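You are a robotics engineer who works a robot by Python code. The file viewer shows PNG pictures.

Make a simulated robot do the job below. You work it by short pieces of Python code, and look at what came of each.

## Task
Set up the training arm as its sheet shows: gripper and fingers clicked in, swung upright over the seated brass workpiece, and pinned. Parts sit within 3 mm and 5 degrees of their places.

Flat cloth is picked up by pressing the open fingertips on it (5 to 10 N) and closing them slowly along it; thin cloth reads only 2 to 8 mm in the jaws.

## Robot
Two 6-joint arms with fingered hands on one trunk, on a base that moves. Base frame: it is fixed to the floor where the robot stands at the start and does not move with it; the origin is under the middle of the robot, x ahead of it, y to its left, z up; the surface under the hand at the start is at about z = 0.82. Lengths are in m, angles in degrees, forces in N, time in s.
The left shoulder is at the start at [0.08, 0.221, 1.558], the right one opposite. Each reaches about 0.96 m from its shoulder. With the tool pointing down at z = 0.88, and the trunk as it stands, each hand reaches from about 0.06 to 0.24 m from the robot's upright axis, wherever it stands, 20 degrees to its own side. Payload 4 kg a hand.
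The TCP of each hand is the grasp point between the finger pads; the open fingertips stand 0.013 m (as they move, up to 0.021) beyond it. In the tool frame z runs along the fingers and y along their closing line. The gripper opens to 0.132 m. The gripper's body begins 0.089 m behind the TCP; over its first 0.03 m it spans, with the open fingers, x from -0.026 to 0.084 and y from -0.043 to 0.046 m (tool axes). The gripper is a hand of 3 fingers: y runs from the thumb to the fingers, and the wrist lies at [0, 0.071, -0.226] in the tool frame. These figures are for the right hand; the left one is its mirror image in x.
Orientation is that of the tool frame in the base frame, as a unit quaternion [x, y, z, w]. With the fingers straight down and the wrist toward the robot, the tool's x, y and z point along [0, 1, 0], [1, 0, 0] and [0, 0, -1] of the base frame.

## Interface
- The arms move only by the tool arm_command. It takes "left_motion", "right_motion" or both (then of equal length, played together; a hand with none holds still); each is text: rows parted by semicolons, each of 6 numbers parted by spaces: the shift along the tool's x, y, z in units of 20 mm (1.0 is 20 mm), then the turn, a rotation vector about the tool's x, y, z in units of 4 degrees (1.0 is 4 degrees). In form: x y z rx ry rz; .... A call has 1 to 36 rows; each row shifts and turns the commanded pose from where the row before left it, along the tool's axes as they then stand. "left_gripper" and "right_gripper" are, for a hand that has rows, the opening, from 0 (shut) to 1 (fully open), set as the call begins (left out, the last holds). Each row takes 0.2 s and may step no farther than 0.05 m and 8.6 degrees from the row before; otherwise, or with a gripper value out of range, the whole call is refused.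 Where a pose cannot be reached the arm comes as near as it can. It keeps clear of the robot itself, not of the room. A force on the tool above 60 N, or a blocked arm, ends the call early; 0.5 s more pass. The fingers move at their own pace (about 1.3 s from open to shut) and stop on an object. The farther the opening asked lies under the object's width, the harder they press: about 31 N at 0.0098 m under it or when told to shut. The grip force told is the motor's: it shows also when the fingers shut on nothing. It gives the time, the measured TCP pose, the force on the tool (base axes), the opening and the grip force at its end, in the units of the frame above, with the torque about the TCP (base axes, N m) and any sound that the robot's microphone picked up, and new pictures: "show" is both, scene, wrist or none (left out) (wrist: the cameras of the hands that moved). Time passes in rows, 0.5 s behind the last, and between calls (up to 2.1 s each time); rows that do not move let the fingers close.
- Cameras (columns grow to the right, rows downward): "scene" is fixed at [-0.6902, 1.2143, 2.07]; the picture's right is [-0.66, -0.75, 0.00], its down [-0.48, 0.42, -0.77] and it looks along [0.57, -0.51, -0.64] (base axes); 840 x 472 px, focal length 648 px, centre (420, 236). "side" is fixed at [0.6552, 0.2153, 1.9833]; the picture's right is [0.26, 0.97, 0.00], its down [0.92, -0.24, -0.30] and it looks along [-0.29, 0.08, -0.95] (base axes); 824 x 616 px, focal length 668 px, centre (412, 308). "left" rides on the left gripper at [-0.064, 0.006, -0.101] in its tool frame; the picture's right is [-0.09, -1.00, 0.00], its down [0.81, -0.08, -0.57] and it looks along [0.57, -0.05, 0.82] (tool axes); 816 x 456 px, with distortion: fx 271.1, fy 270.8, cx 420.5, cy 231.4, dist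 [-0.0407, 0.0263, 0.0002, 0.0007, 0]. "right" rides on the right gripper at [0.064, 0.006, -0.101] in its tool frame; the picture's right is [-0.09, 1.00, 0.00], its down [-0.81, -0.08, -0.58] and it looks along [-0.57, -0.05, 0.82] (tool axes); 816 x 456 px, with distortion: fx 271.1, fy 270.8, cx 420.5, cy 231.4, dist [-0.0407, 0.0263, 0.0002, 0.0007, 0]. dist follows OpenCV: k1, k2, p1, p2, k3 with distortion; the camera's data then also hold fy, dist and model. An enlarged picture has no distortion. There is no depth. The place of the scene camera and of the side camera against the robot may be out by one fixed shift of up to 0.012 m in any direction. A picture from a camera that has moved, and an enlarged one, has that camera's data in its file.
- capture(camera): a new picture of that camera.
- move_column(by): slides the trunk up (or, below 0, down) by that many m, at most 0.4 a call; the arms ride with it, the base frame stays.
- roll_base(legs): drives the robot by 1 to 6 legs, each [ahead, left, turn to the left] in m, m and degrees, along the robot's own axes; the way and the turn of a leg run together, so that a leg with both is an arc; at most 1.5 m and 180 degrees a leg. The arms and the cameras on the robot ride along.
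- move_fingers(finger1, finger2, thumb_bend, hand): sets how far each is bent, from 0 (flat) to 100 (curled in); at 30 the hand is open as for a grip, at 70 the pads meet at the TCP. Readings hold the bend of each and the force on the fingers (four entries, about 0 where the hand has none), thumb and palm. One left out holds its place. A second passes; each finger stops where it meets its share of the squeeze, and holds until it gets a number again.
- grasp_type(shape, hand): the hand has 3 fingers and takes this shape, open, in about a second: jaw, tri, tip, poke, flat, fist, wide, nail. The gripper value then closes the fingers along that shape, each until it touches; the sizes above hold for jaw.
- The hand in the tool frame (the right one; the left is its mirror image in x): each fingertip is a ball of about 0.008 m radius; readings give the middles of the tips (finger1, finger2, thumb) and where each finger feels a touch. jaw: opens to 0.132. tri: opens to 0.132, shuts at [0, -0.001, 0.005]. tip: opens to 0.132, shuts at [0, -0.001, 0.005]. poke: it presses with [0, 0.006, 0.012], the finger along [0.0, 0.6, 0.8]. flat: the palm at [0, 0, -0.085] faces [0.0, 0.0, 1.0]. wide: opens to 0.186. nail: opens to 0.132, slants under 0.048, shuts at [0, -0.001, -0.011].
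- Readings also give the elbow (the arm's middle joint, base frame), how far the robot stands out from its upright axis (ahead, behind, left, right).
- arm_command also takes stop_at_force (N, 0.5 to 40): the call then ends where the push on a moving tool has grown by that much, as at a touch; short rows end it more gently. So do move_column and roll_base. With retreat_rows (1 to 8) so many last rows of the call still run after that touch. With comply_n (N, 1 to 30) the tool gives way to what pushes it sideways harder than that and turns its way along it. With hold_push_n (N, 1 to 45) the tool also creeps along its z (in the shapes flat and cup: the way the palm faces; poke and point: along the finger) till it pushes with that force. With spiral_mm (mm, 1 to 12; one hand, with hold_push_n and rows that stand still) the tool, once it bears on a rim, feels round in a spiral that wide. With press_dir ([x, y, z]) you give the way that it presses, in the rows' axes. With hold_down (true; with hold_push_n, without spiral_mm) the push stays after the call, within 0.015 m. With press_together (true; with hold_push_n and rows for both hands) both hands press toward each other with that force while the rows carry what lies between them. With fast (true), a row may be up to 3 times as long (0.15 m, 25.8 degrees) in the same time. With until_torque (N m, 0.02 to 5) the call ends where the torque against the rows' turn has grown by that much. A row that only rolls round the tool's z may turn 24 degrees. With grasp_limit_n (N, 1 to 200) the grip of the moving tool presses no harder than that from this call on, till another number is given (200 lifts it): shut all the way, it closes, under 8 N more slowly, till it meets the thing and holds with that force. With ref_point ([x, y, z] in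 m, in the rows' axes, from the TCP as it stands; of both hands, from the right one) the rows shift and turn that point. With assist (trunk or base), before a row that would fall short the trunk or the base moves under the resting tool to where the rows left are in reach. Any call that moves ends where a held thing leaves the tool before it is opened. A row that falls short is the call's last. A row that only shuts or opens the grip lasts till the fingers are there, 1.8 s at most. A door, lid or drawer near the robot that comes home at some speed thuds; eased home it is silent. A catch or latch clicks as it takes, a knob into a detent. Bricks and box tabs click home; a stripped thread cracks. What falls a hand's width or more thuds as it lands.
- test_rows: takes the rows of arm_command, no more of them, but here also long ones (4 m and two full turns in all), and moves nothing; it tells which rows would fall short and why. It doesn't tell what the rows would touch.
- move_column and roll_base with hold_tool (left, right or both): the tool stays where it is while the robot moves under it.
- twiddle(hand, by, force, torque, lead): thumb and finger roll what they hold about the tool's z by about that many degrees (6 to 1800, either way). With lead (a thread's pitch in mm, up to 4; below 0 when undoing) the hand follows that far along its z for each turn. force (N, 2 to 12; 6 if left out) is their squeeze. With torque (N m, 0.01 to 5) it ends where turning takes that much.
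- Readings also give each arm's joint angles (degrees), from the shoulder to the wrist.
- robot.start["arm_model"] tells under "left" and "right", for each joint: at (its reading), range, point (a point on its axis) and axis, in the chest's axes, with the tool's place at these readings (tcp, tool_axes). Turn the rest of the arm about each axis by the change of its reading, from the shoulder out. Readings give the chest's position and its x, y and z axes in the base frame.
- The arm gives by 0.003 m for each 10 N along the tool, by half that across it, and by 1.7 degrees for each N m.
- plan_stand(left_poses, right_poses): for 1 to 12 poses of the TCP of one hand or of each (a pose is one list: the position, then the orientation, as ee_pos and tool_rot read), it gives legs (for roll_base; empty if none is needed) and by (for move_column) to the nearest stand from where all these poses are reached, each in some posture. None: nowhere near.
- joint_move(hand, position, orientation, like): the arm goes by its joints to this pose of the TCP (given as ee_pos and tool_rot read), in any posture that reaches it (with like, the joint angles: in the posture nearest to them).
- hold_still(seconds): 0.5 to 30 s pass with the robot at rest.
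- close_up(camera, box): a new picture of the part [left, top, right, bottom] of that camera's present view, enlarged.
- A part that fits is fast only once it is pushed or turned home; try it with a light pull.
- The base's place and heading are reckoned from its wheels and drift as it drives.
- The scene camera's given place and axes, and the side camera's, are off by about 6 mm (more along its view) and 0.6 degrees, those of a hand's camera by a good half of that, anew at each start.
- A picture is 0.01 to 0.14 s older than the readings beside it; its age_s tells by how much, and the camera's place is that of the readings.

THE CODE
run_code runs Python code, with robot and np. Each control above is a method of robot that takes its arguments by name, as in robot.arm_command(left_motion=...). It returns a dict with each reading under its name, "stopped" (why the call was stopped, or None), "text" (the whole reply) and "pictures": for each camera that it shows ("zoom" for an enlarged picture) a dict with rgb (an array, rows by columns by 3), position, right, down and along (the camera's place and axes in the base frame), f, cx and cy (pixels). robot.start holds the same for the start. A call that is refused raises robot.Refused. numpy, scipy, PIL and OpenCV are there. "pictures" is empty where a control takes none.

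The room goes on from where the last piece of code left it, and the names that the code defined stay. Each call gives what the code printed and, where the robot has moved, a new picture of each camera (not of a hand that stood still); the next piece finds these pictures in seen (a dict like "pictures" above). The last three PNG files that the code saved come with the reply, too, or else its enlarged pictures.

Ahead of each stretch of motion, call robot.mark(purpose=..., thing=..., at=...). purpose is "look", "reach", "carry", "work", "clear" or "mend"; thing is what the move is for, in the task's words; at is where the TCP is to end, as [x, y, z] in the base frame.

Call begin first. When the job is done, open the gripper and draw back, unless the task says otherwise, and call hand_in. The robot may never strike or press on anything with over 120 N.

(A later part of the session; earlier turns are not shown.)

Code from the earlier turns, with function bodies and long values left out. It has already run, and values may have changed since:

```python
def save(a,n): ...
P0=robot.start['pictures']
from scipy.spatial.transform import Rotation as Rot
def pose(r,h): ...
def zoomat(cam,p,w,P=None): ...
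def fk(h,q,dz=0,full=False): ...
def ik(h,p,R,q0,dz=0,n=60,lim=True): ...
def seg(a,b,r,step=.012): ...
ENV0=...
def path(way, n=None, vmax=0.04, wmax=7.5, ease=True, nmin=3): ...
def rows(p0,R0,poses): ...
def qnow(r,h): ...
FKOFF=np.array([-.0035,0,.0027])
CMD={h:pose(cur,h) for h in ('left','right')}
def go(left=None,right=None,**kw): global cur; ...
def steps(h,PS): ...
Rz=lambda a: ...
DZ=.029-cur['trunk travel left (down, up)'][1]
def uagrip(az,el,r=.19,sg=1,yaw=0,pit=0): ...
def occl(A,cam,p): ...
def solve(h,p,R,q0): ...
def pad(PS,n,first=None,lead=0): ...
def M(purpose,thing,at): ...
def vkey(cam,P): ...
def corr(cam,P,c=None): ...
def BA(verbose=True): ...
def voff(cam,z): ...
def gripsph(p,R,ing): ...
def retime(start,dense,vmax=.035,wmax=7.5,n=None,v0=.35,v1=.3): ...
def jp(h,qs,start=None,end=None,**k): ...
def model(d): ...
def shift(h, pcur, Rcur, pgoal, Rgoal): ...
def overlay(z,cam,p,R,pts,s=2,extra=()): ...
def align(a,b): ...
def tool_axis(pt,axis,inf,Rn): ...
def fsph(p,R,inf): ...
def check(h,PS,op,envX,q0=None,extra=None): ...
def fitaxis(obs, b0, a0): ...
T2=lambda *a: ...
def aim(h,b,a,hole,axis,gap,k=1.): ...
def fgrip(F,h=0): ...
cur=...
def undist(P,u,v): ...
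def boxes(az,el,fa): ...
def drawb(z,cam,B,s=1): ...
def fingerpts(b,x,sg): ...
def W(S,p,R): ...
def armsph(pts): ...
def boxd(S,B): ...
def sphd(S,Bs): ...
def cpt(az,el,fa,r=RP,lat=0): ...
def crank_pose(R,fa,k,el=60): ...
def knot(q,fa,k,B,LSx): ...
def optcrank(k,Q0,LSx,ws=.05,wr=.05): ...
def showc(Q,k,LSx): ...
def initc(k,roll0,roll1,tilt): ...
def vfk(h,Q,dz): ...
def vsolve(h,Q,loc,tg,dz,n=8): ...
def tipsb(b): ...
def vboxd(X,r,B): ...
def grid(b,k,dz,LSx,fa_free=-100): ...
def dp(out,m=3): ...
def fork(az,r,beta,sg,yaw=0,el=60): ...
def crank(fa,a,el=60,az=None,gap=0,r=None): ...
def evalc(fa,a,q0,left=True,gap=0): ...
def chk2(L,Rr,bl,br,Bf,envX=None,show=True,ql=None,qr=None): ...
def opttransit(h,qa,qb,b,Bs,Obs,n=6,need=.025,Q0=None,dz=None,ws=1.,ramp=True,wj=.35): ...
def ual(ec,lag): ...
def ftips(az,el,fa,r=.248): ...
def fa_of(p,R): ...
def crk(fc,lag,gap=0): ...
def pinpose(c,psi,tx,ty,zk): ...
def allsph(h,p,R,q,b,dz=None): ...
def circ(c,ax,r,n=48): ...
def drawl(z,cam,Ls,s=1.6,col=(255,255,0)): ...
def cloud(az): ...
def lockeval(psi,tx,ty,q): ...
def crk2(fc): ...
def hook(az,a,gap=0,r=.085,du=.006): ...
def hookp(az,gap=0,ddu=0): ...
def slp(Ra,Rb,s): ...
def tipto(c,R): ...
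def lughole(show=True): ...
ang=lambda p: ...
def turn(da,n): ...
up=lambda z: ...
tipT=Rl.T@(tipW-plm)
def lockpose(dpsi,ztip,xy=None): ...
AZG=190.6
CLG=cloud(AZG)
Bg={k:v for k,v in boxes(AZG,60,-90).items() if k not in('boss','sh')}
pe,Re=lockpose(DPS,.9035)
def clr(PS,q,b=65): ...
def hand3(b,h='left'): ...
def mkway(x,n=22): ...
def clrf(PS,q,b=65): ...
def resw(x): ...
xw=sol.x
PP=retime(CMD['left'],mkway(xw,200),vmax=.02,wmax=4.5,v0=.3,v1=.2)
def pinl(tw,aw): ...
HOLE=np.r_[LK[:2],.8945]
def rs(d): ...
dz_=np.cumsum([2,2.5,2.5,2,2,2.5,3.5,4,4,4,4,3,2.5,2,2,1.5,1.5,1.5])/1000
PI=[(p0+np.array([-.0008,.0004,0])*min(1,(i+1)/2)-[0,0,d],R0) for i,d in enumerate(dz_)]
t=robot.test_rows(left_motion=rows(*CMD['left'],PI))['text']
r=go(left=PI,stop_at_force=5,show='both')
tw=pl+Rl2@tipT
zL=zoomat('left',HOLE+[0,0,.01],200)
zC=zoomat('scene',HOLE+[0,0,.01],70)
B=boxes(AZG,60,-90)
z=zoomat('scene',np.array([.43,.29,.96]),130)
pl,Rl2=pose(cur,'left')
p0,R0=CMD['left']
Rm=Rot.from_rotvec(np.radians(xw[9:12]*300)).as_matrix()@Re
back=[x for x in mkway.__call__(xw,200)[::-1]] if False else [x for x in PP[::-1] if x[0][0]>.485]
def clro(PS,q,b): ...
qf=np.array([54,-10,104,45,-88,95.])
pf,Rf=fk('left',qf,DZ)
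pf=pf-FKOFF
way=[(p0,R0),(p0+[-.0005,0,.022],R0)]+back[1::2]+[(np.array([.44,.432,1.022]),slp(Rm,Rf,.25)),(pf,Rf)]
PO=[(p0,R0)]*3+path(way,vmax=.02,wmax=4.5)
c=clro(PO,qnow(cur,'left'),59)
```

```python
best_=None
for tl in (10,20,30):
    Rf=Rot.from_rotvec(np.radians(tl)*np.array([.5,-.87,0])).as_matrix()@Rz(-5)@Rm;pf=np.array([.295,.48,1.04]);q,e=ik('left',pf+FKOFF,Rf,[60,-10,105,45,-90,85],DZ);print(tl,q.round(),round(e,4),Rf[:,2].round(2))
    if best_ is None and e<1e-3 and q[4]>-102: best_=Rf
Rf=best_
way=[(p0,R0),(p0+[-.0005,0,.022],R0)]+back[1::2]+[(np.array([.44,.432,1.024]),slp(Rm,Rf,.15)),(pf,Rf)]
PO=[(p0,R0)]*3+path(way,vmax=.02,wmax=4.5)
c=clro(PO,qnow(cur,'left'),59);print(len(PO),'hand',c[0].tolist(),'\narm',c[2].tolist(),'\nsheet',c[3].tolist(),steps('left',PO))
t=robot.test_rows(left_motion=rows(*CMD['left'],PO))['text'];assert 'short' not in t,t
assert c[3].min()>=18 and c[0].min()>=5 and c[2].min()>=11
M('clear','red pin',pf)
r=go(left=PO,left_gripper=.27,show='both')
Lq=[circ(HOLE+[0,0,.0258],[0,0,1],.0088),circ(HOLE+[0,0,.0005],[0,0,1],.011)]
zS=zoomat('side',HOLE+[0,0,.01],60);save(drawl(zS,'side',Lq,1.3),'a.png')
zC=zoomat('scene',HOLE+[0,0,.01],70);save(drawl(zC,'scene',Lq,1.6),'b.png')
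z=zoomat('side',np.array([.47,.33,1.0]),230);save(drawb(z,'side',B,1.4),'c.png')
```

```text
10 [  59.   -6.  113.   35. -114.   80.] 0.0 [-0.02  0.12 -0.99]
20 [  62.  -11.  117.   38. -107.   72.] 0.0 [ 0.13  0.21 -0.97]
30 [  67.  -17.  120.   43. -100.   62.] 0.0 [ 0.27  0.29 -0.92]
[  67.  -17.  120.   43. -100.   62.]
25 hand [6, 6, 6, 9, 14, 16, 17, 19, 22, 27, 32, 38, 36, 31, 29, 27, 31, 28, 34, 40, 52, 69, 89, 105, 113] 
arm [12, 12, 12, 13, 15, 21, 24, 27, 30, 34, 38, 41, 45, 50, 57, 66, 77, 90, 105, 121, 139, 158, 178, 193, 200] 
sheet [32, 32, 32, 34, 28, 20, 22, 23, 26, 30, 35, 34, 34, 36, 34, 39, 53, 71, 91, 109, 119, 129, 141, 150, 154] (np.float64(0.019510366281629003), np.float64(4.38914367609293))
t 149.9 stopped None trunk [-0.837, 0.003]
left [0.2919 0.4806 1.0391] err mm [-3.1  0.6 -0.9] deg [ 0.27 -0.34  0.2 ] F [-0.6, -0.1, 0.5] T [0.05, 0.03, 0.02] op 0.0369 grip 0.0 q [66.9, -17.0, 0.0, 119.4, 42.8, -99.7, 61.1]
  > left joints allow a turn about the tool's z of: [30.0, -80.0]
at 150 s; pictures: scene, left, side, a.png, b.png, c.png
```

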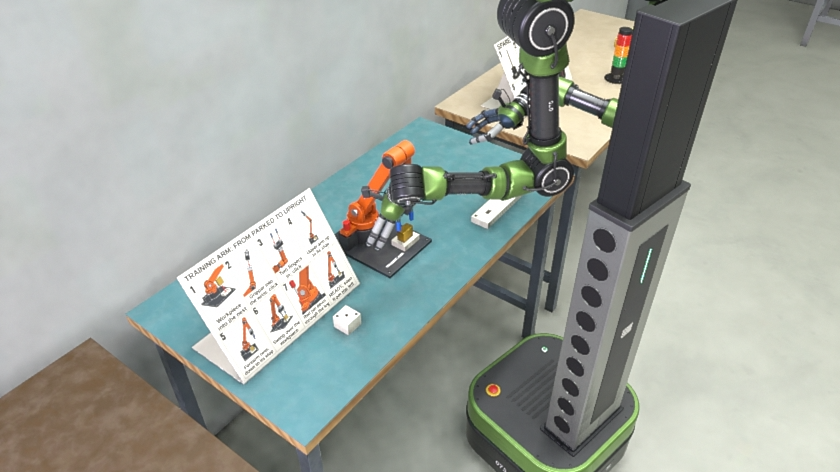

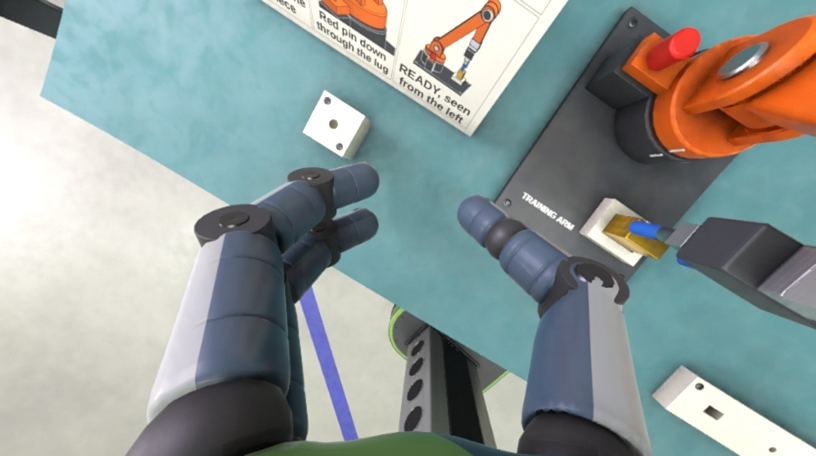

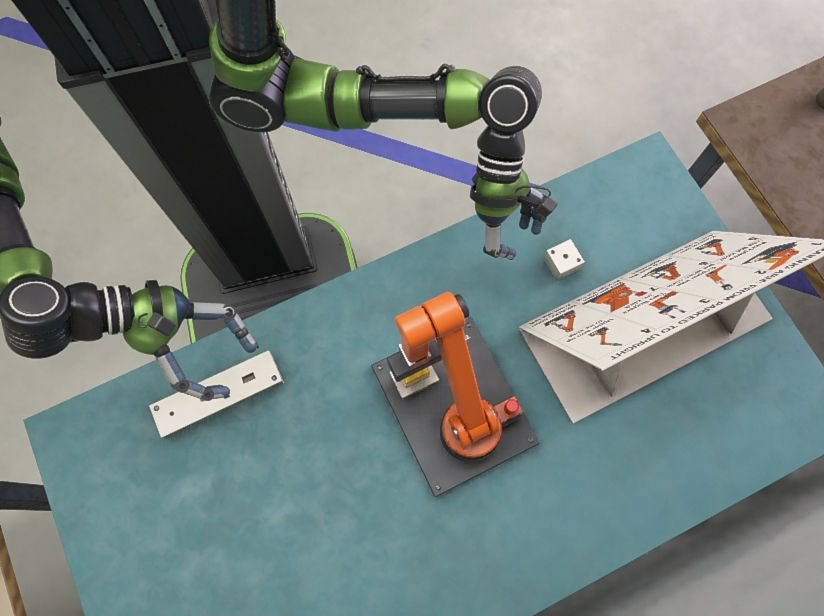

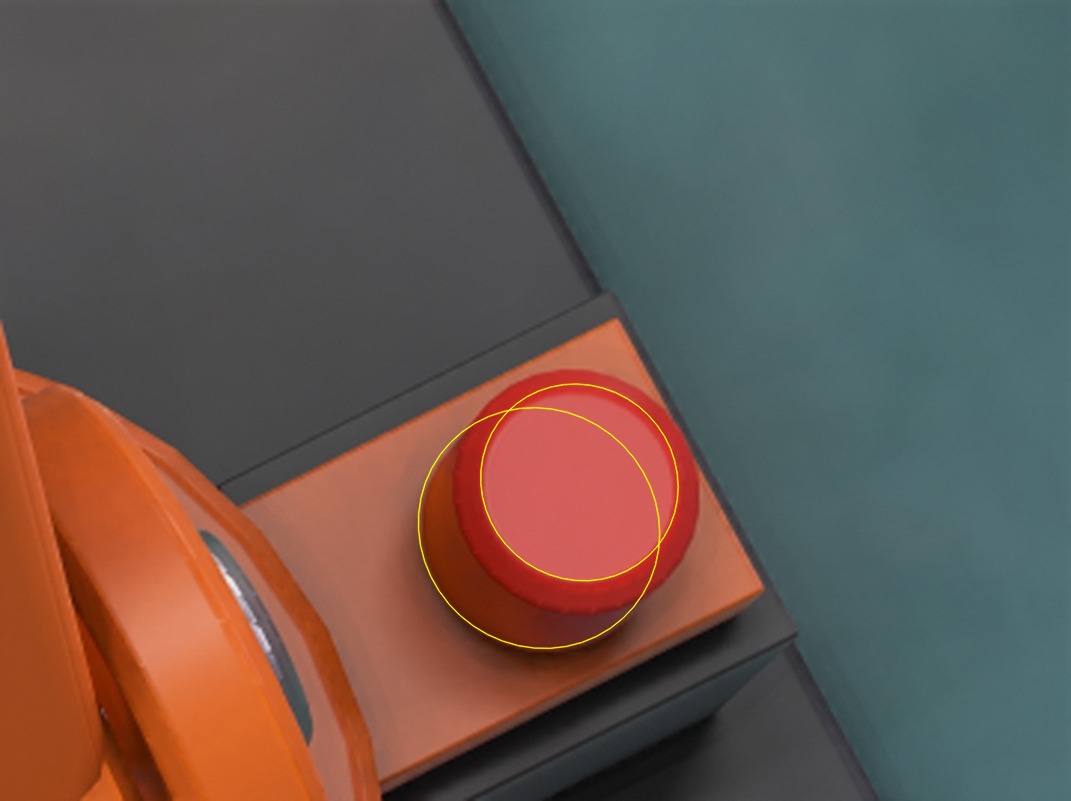

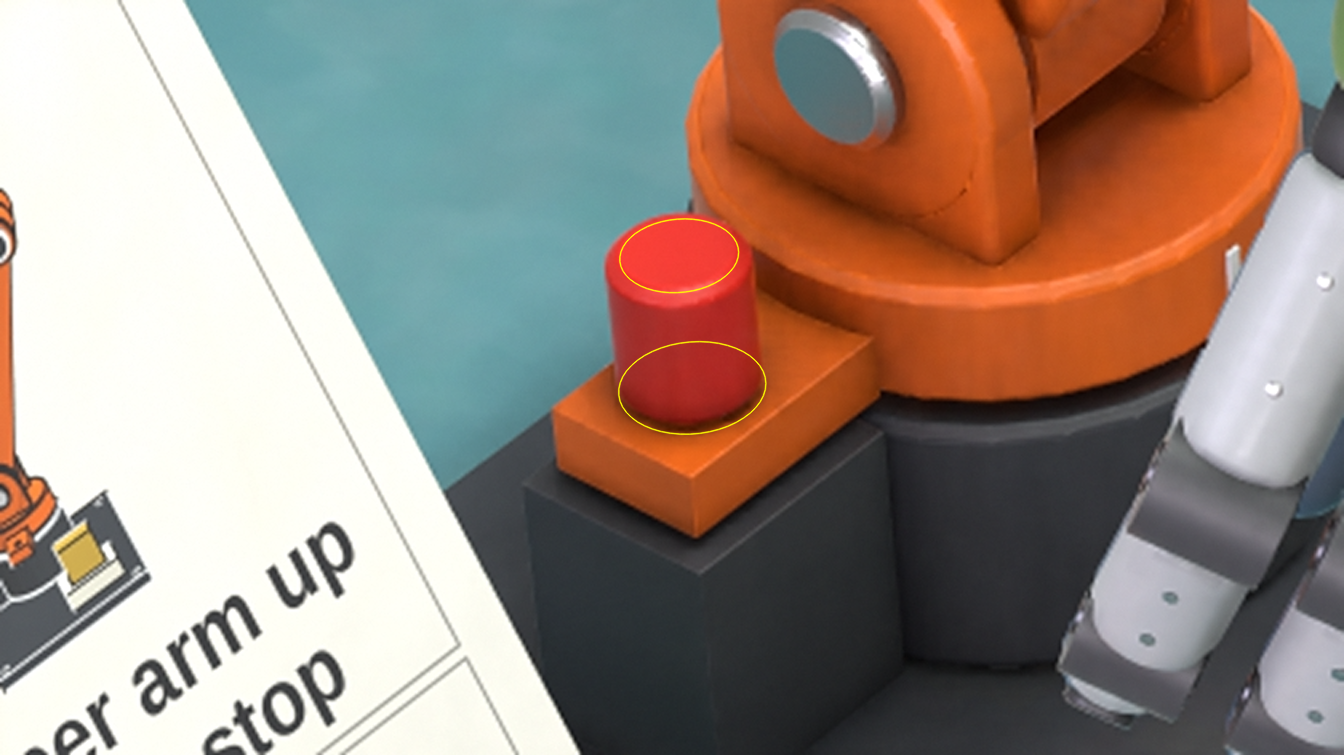

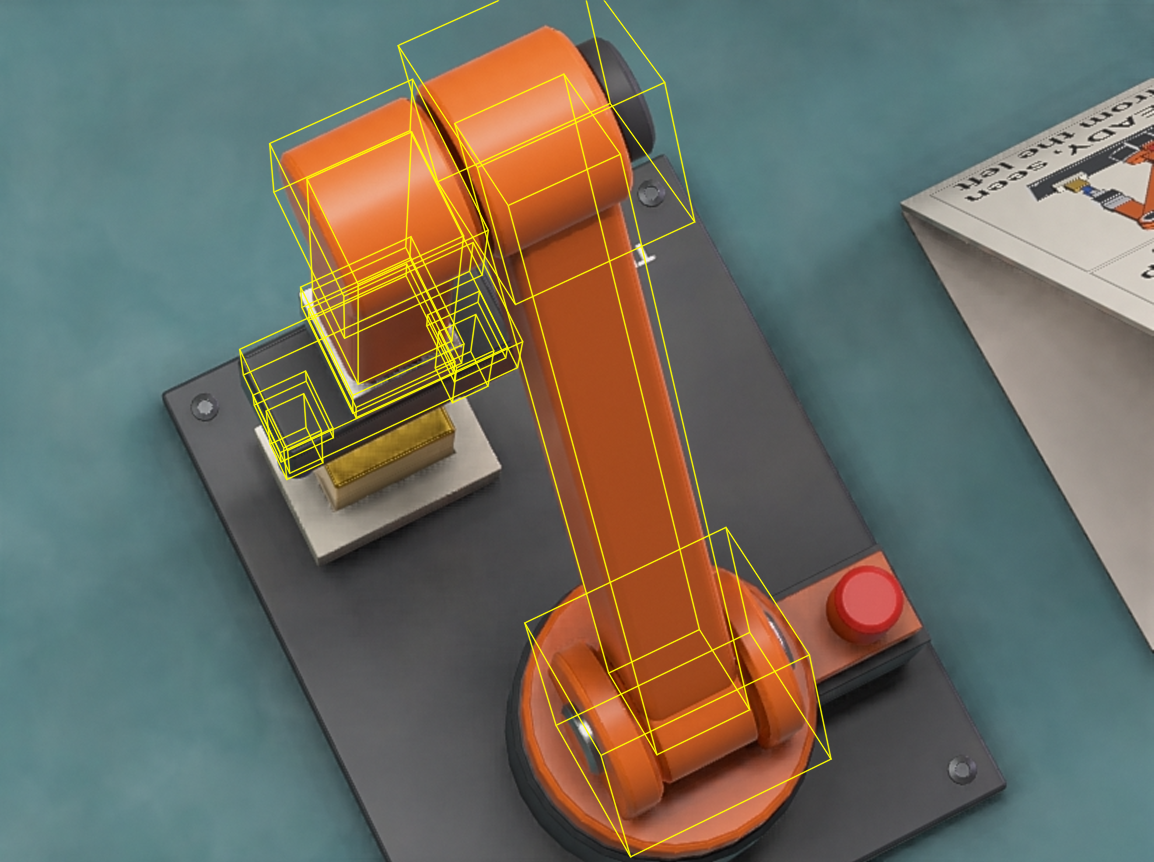

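```python
c=np.array([.42,.2824,.93])
a=zoomat('right',c,210);b=zoomat('left',c+[0,0,-.01],300);save(np.vstack([a['rgb'],b['rgb']]),'a.png')
s=robot.capture(camera='side')['pictures']['side']['rgb'];save(np.hstack([P0['side']['rgb'],s]),'b.png')
s=robot.capture(camera='scene')['pictures']['scene']['rgb'];save(np.hstack([P0['scene']['rgb'],s]),'c.png')
```

```text
at 150 s; pictures: a.png, b.png, c.png
```

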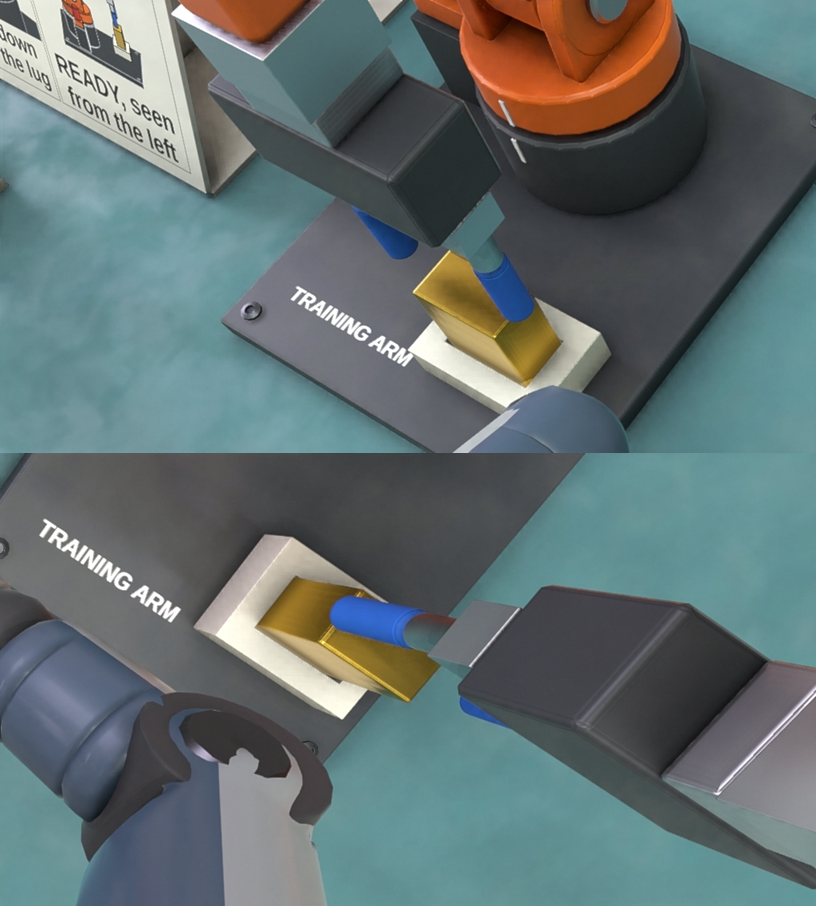

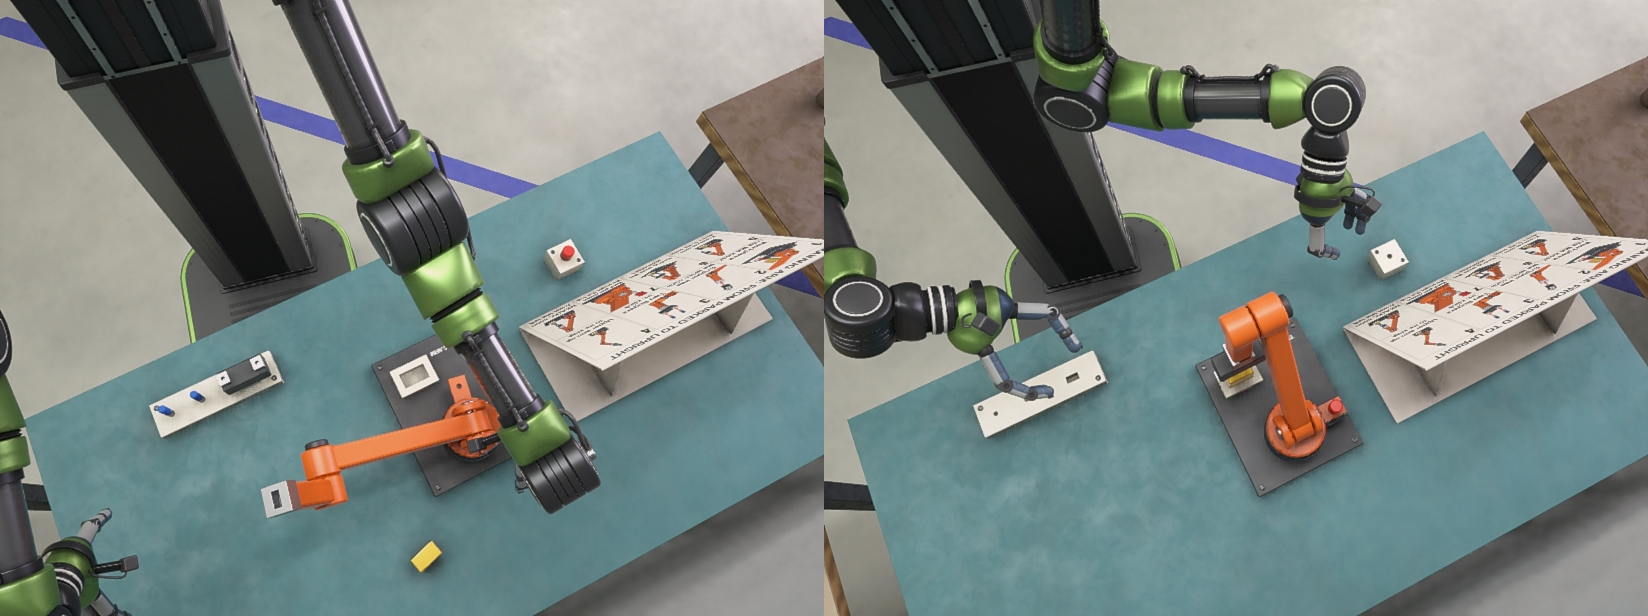

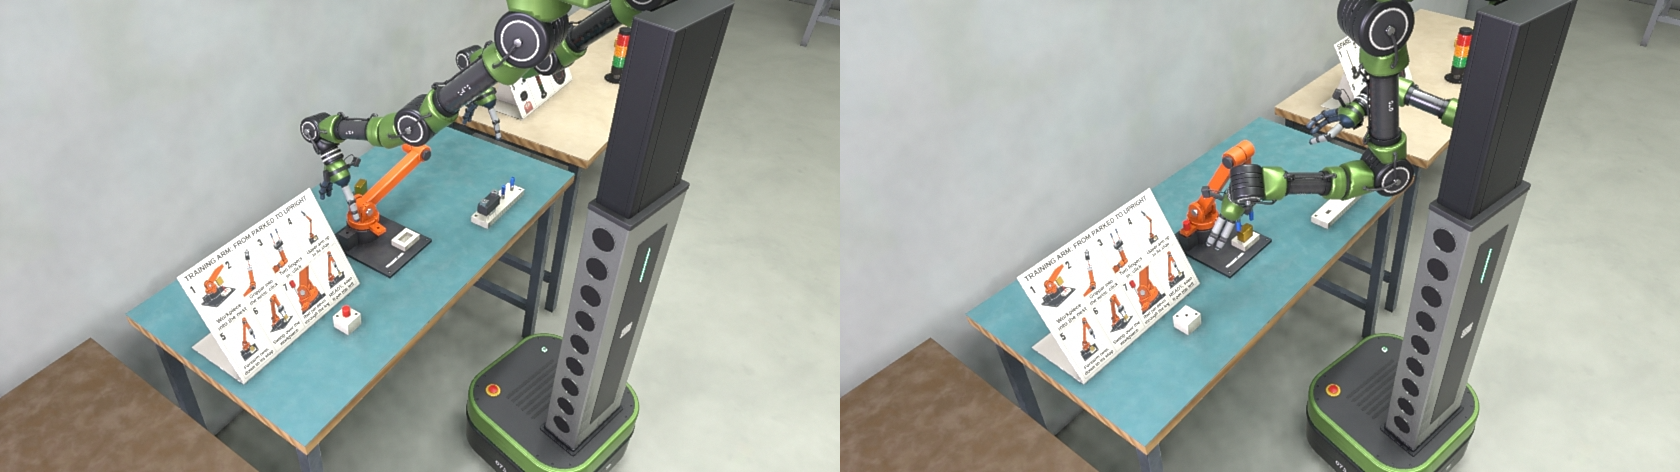

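Request:
hand_in()

```text
Handed in.
```

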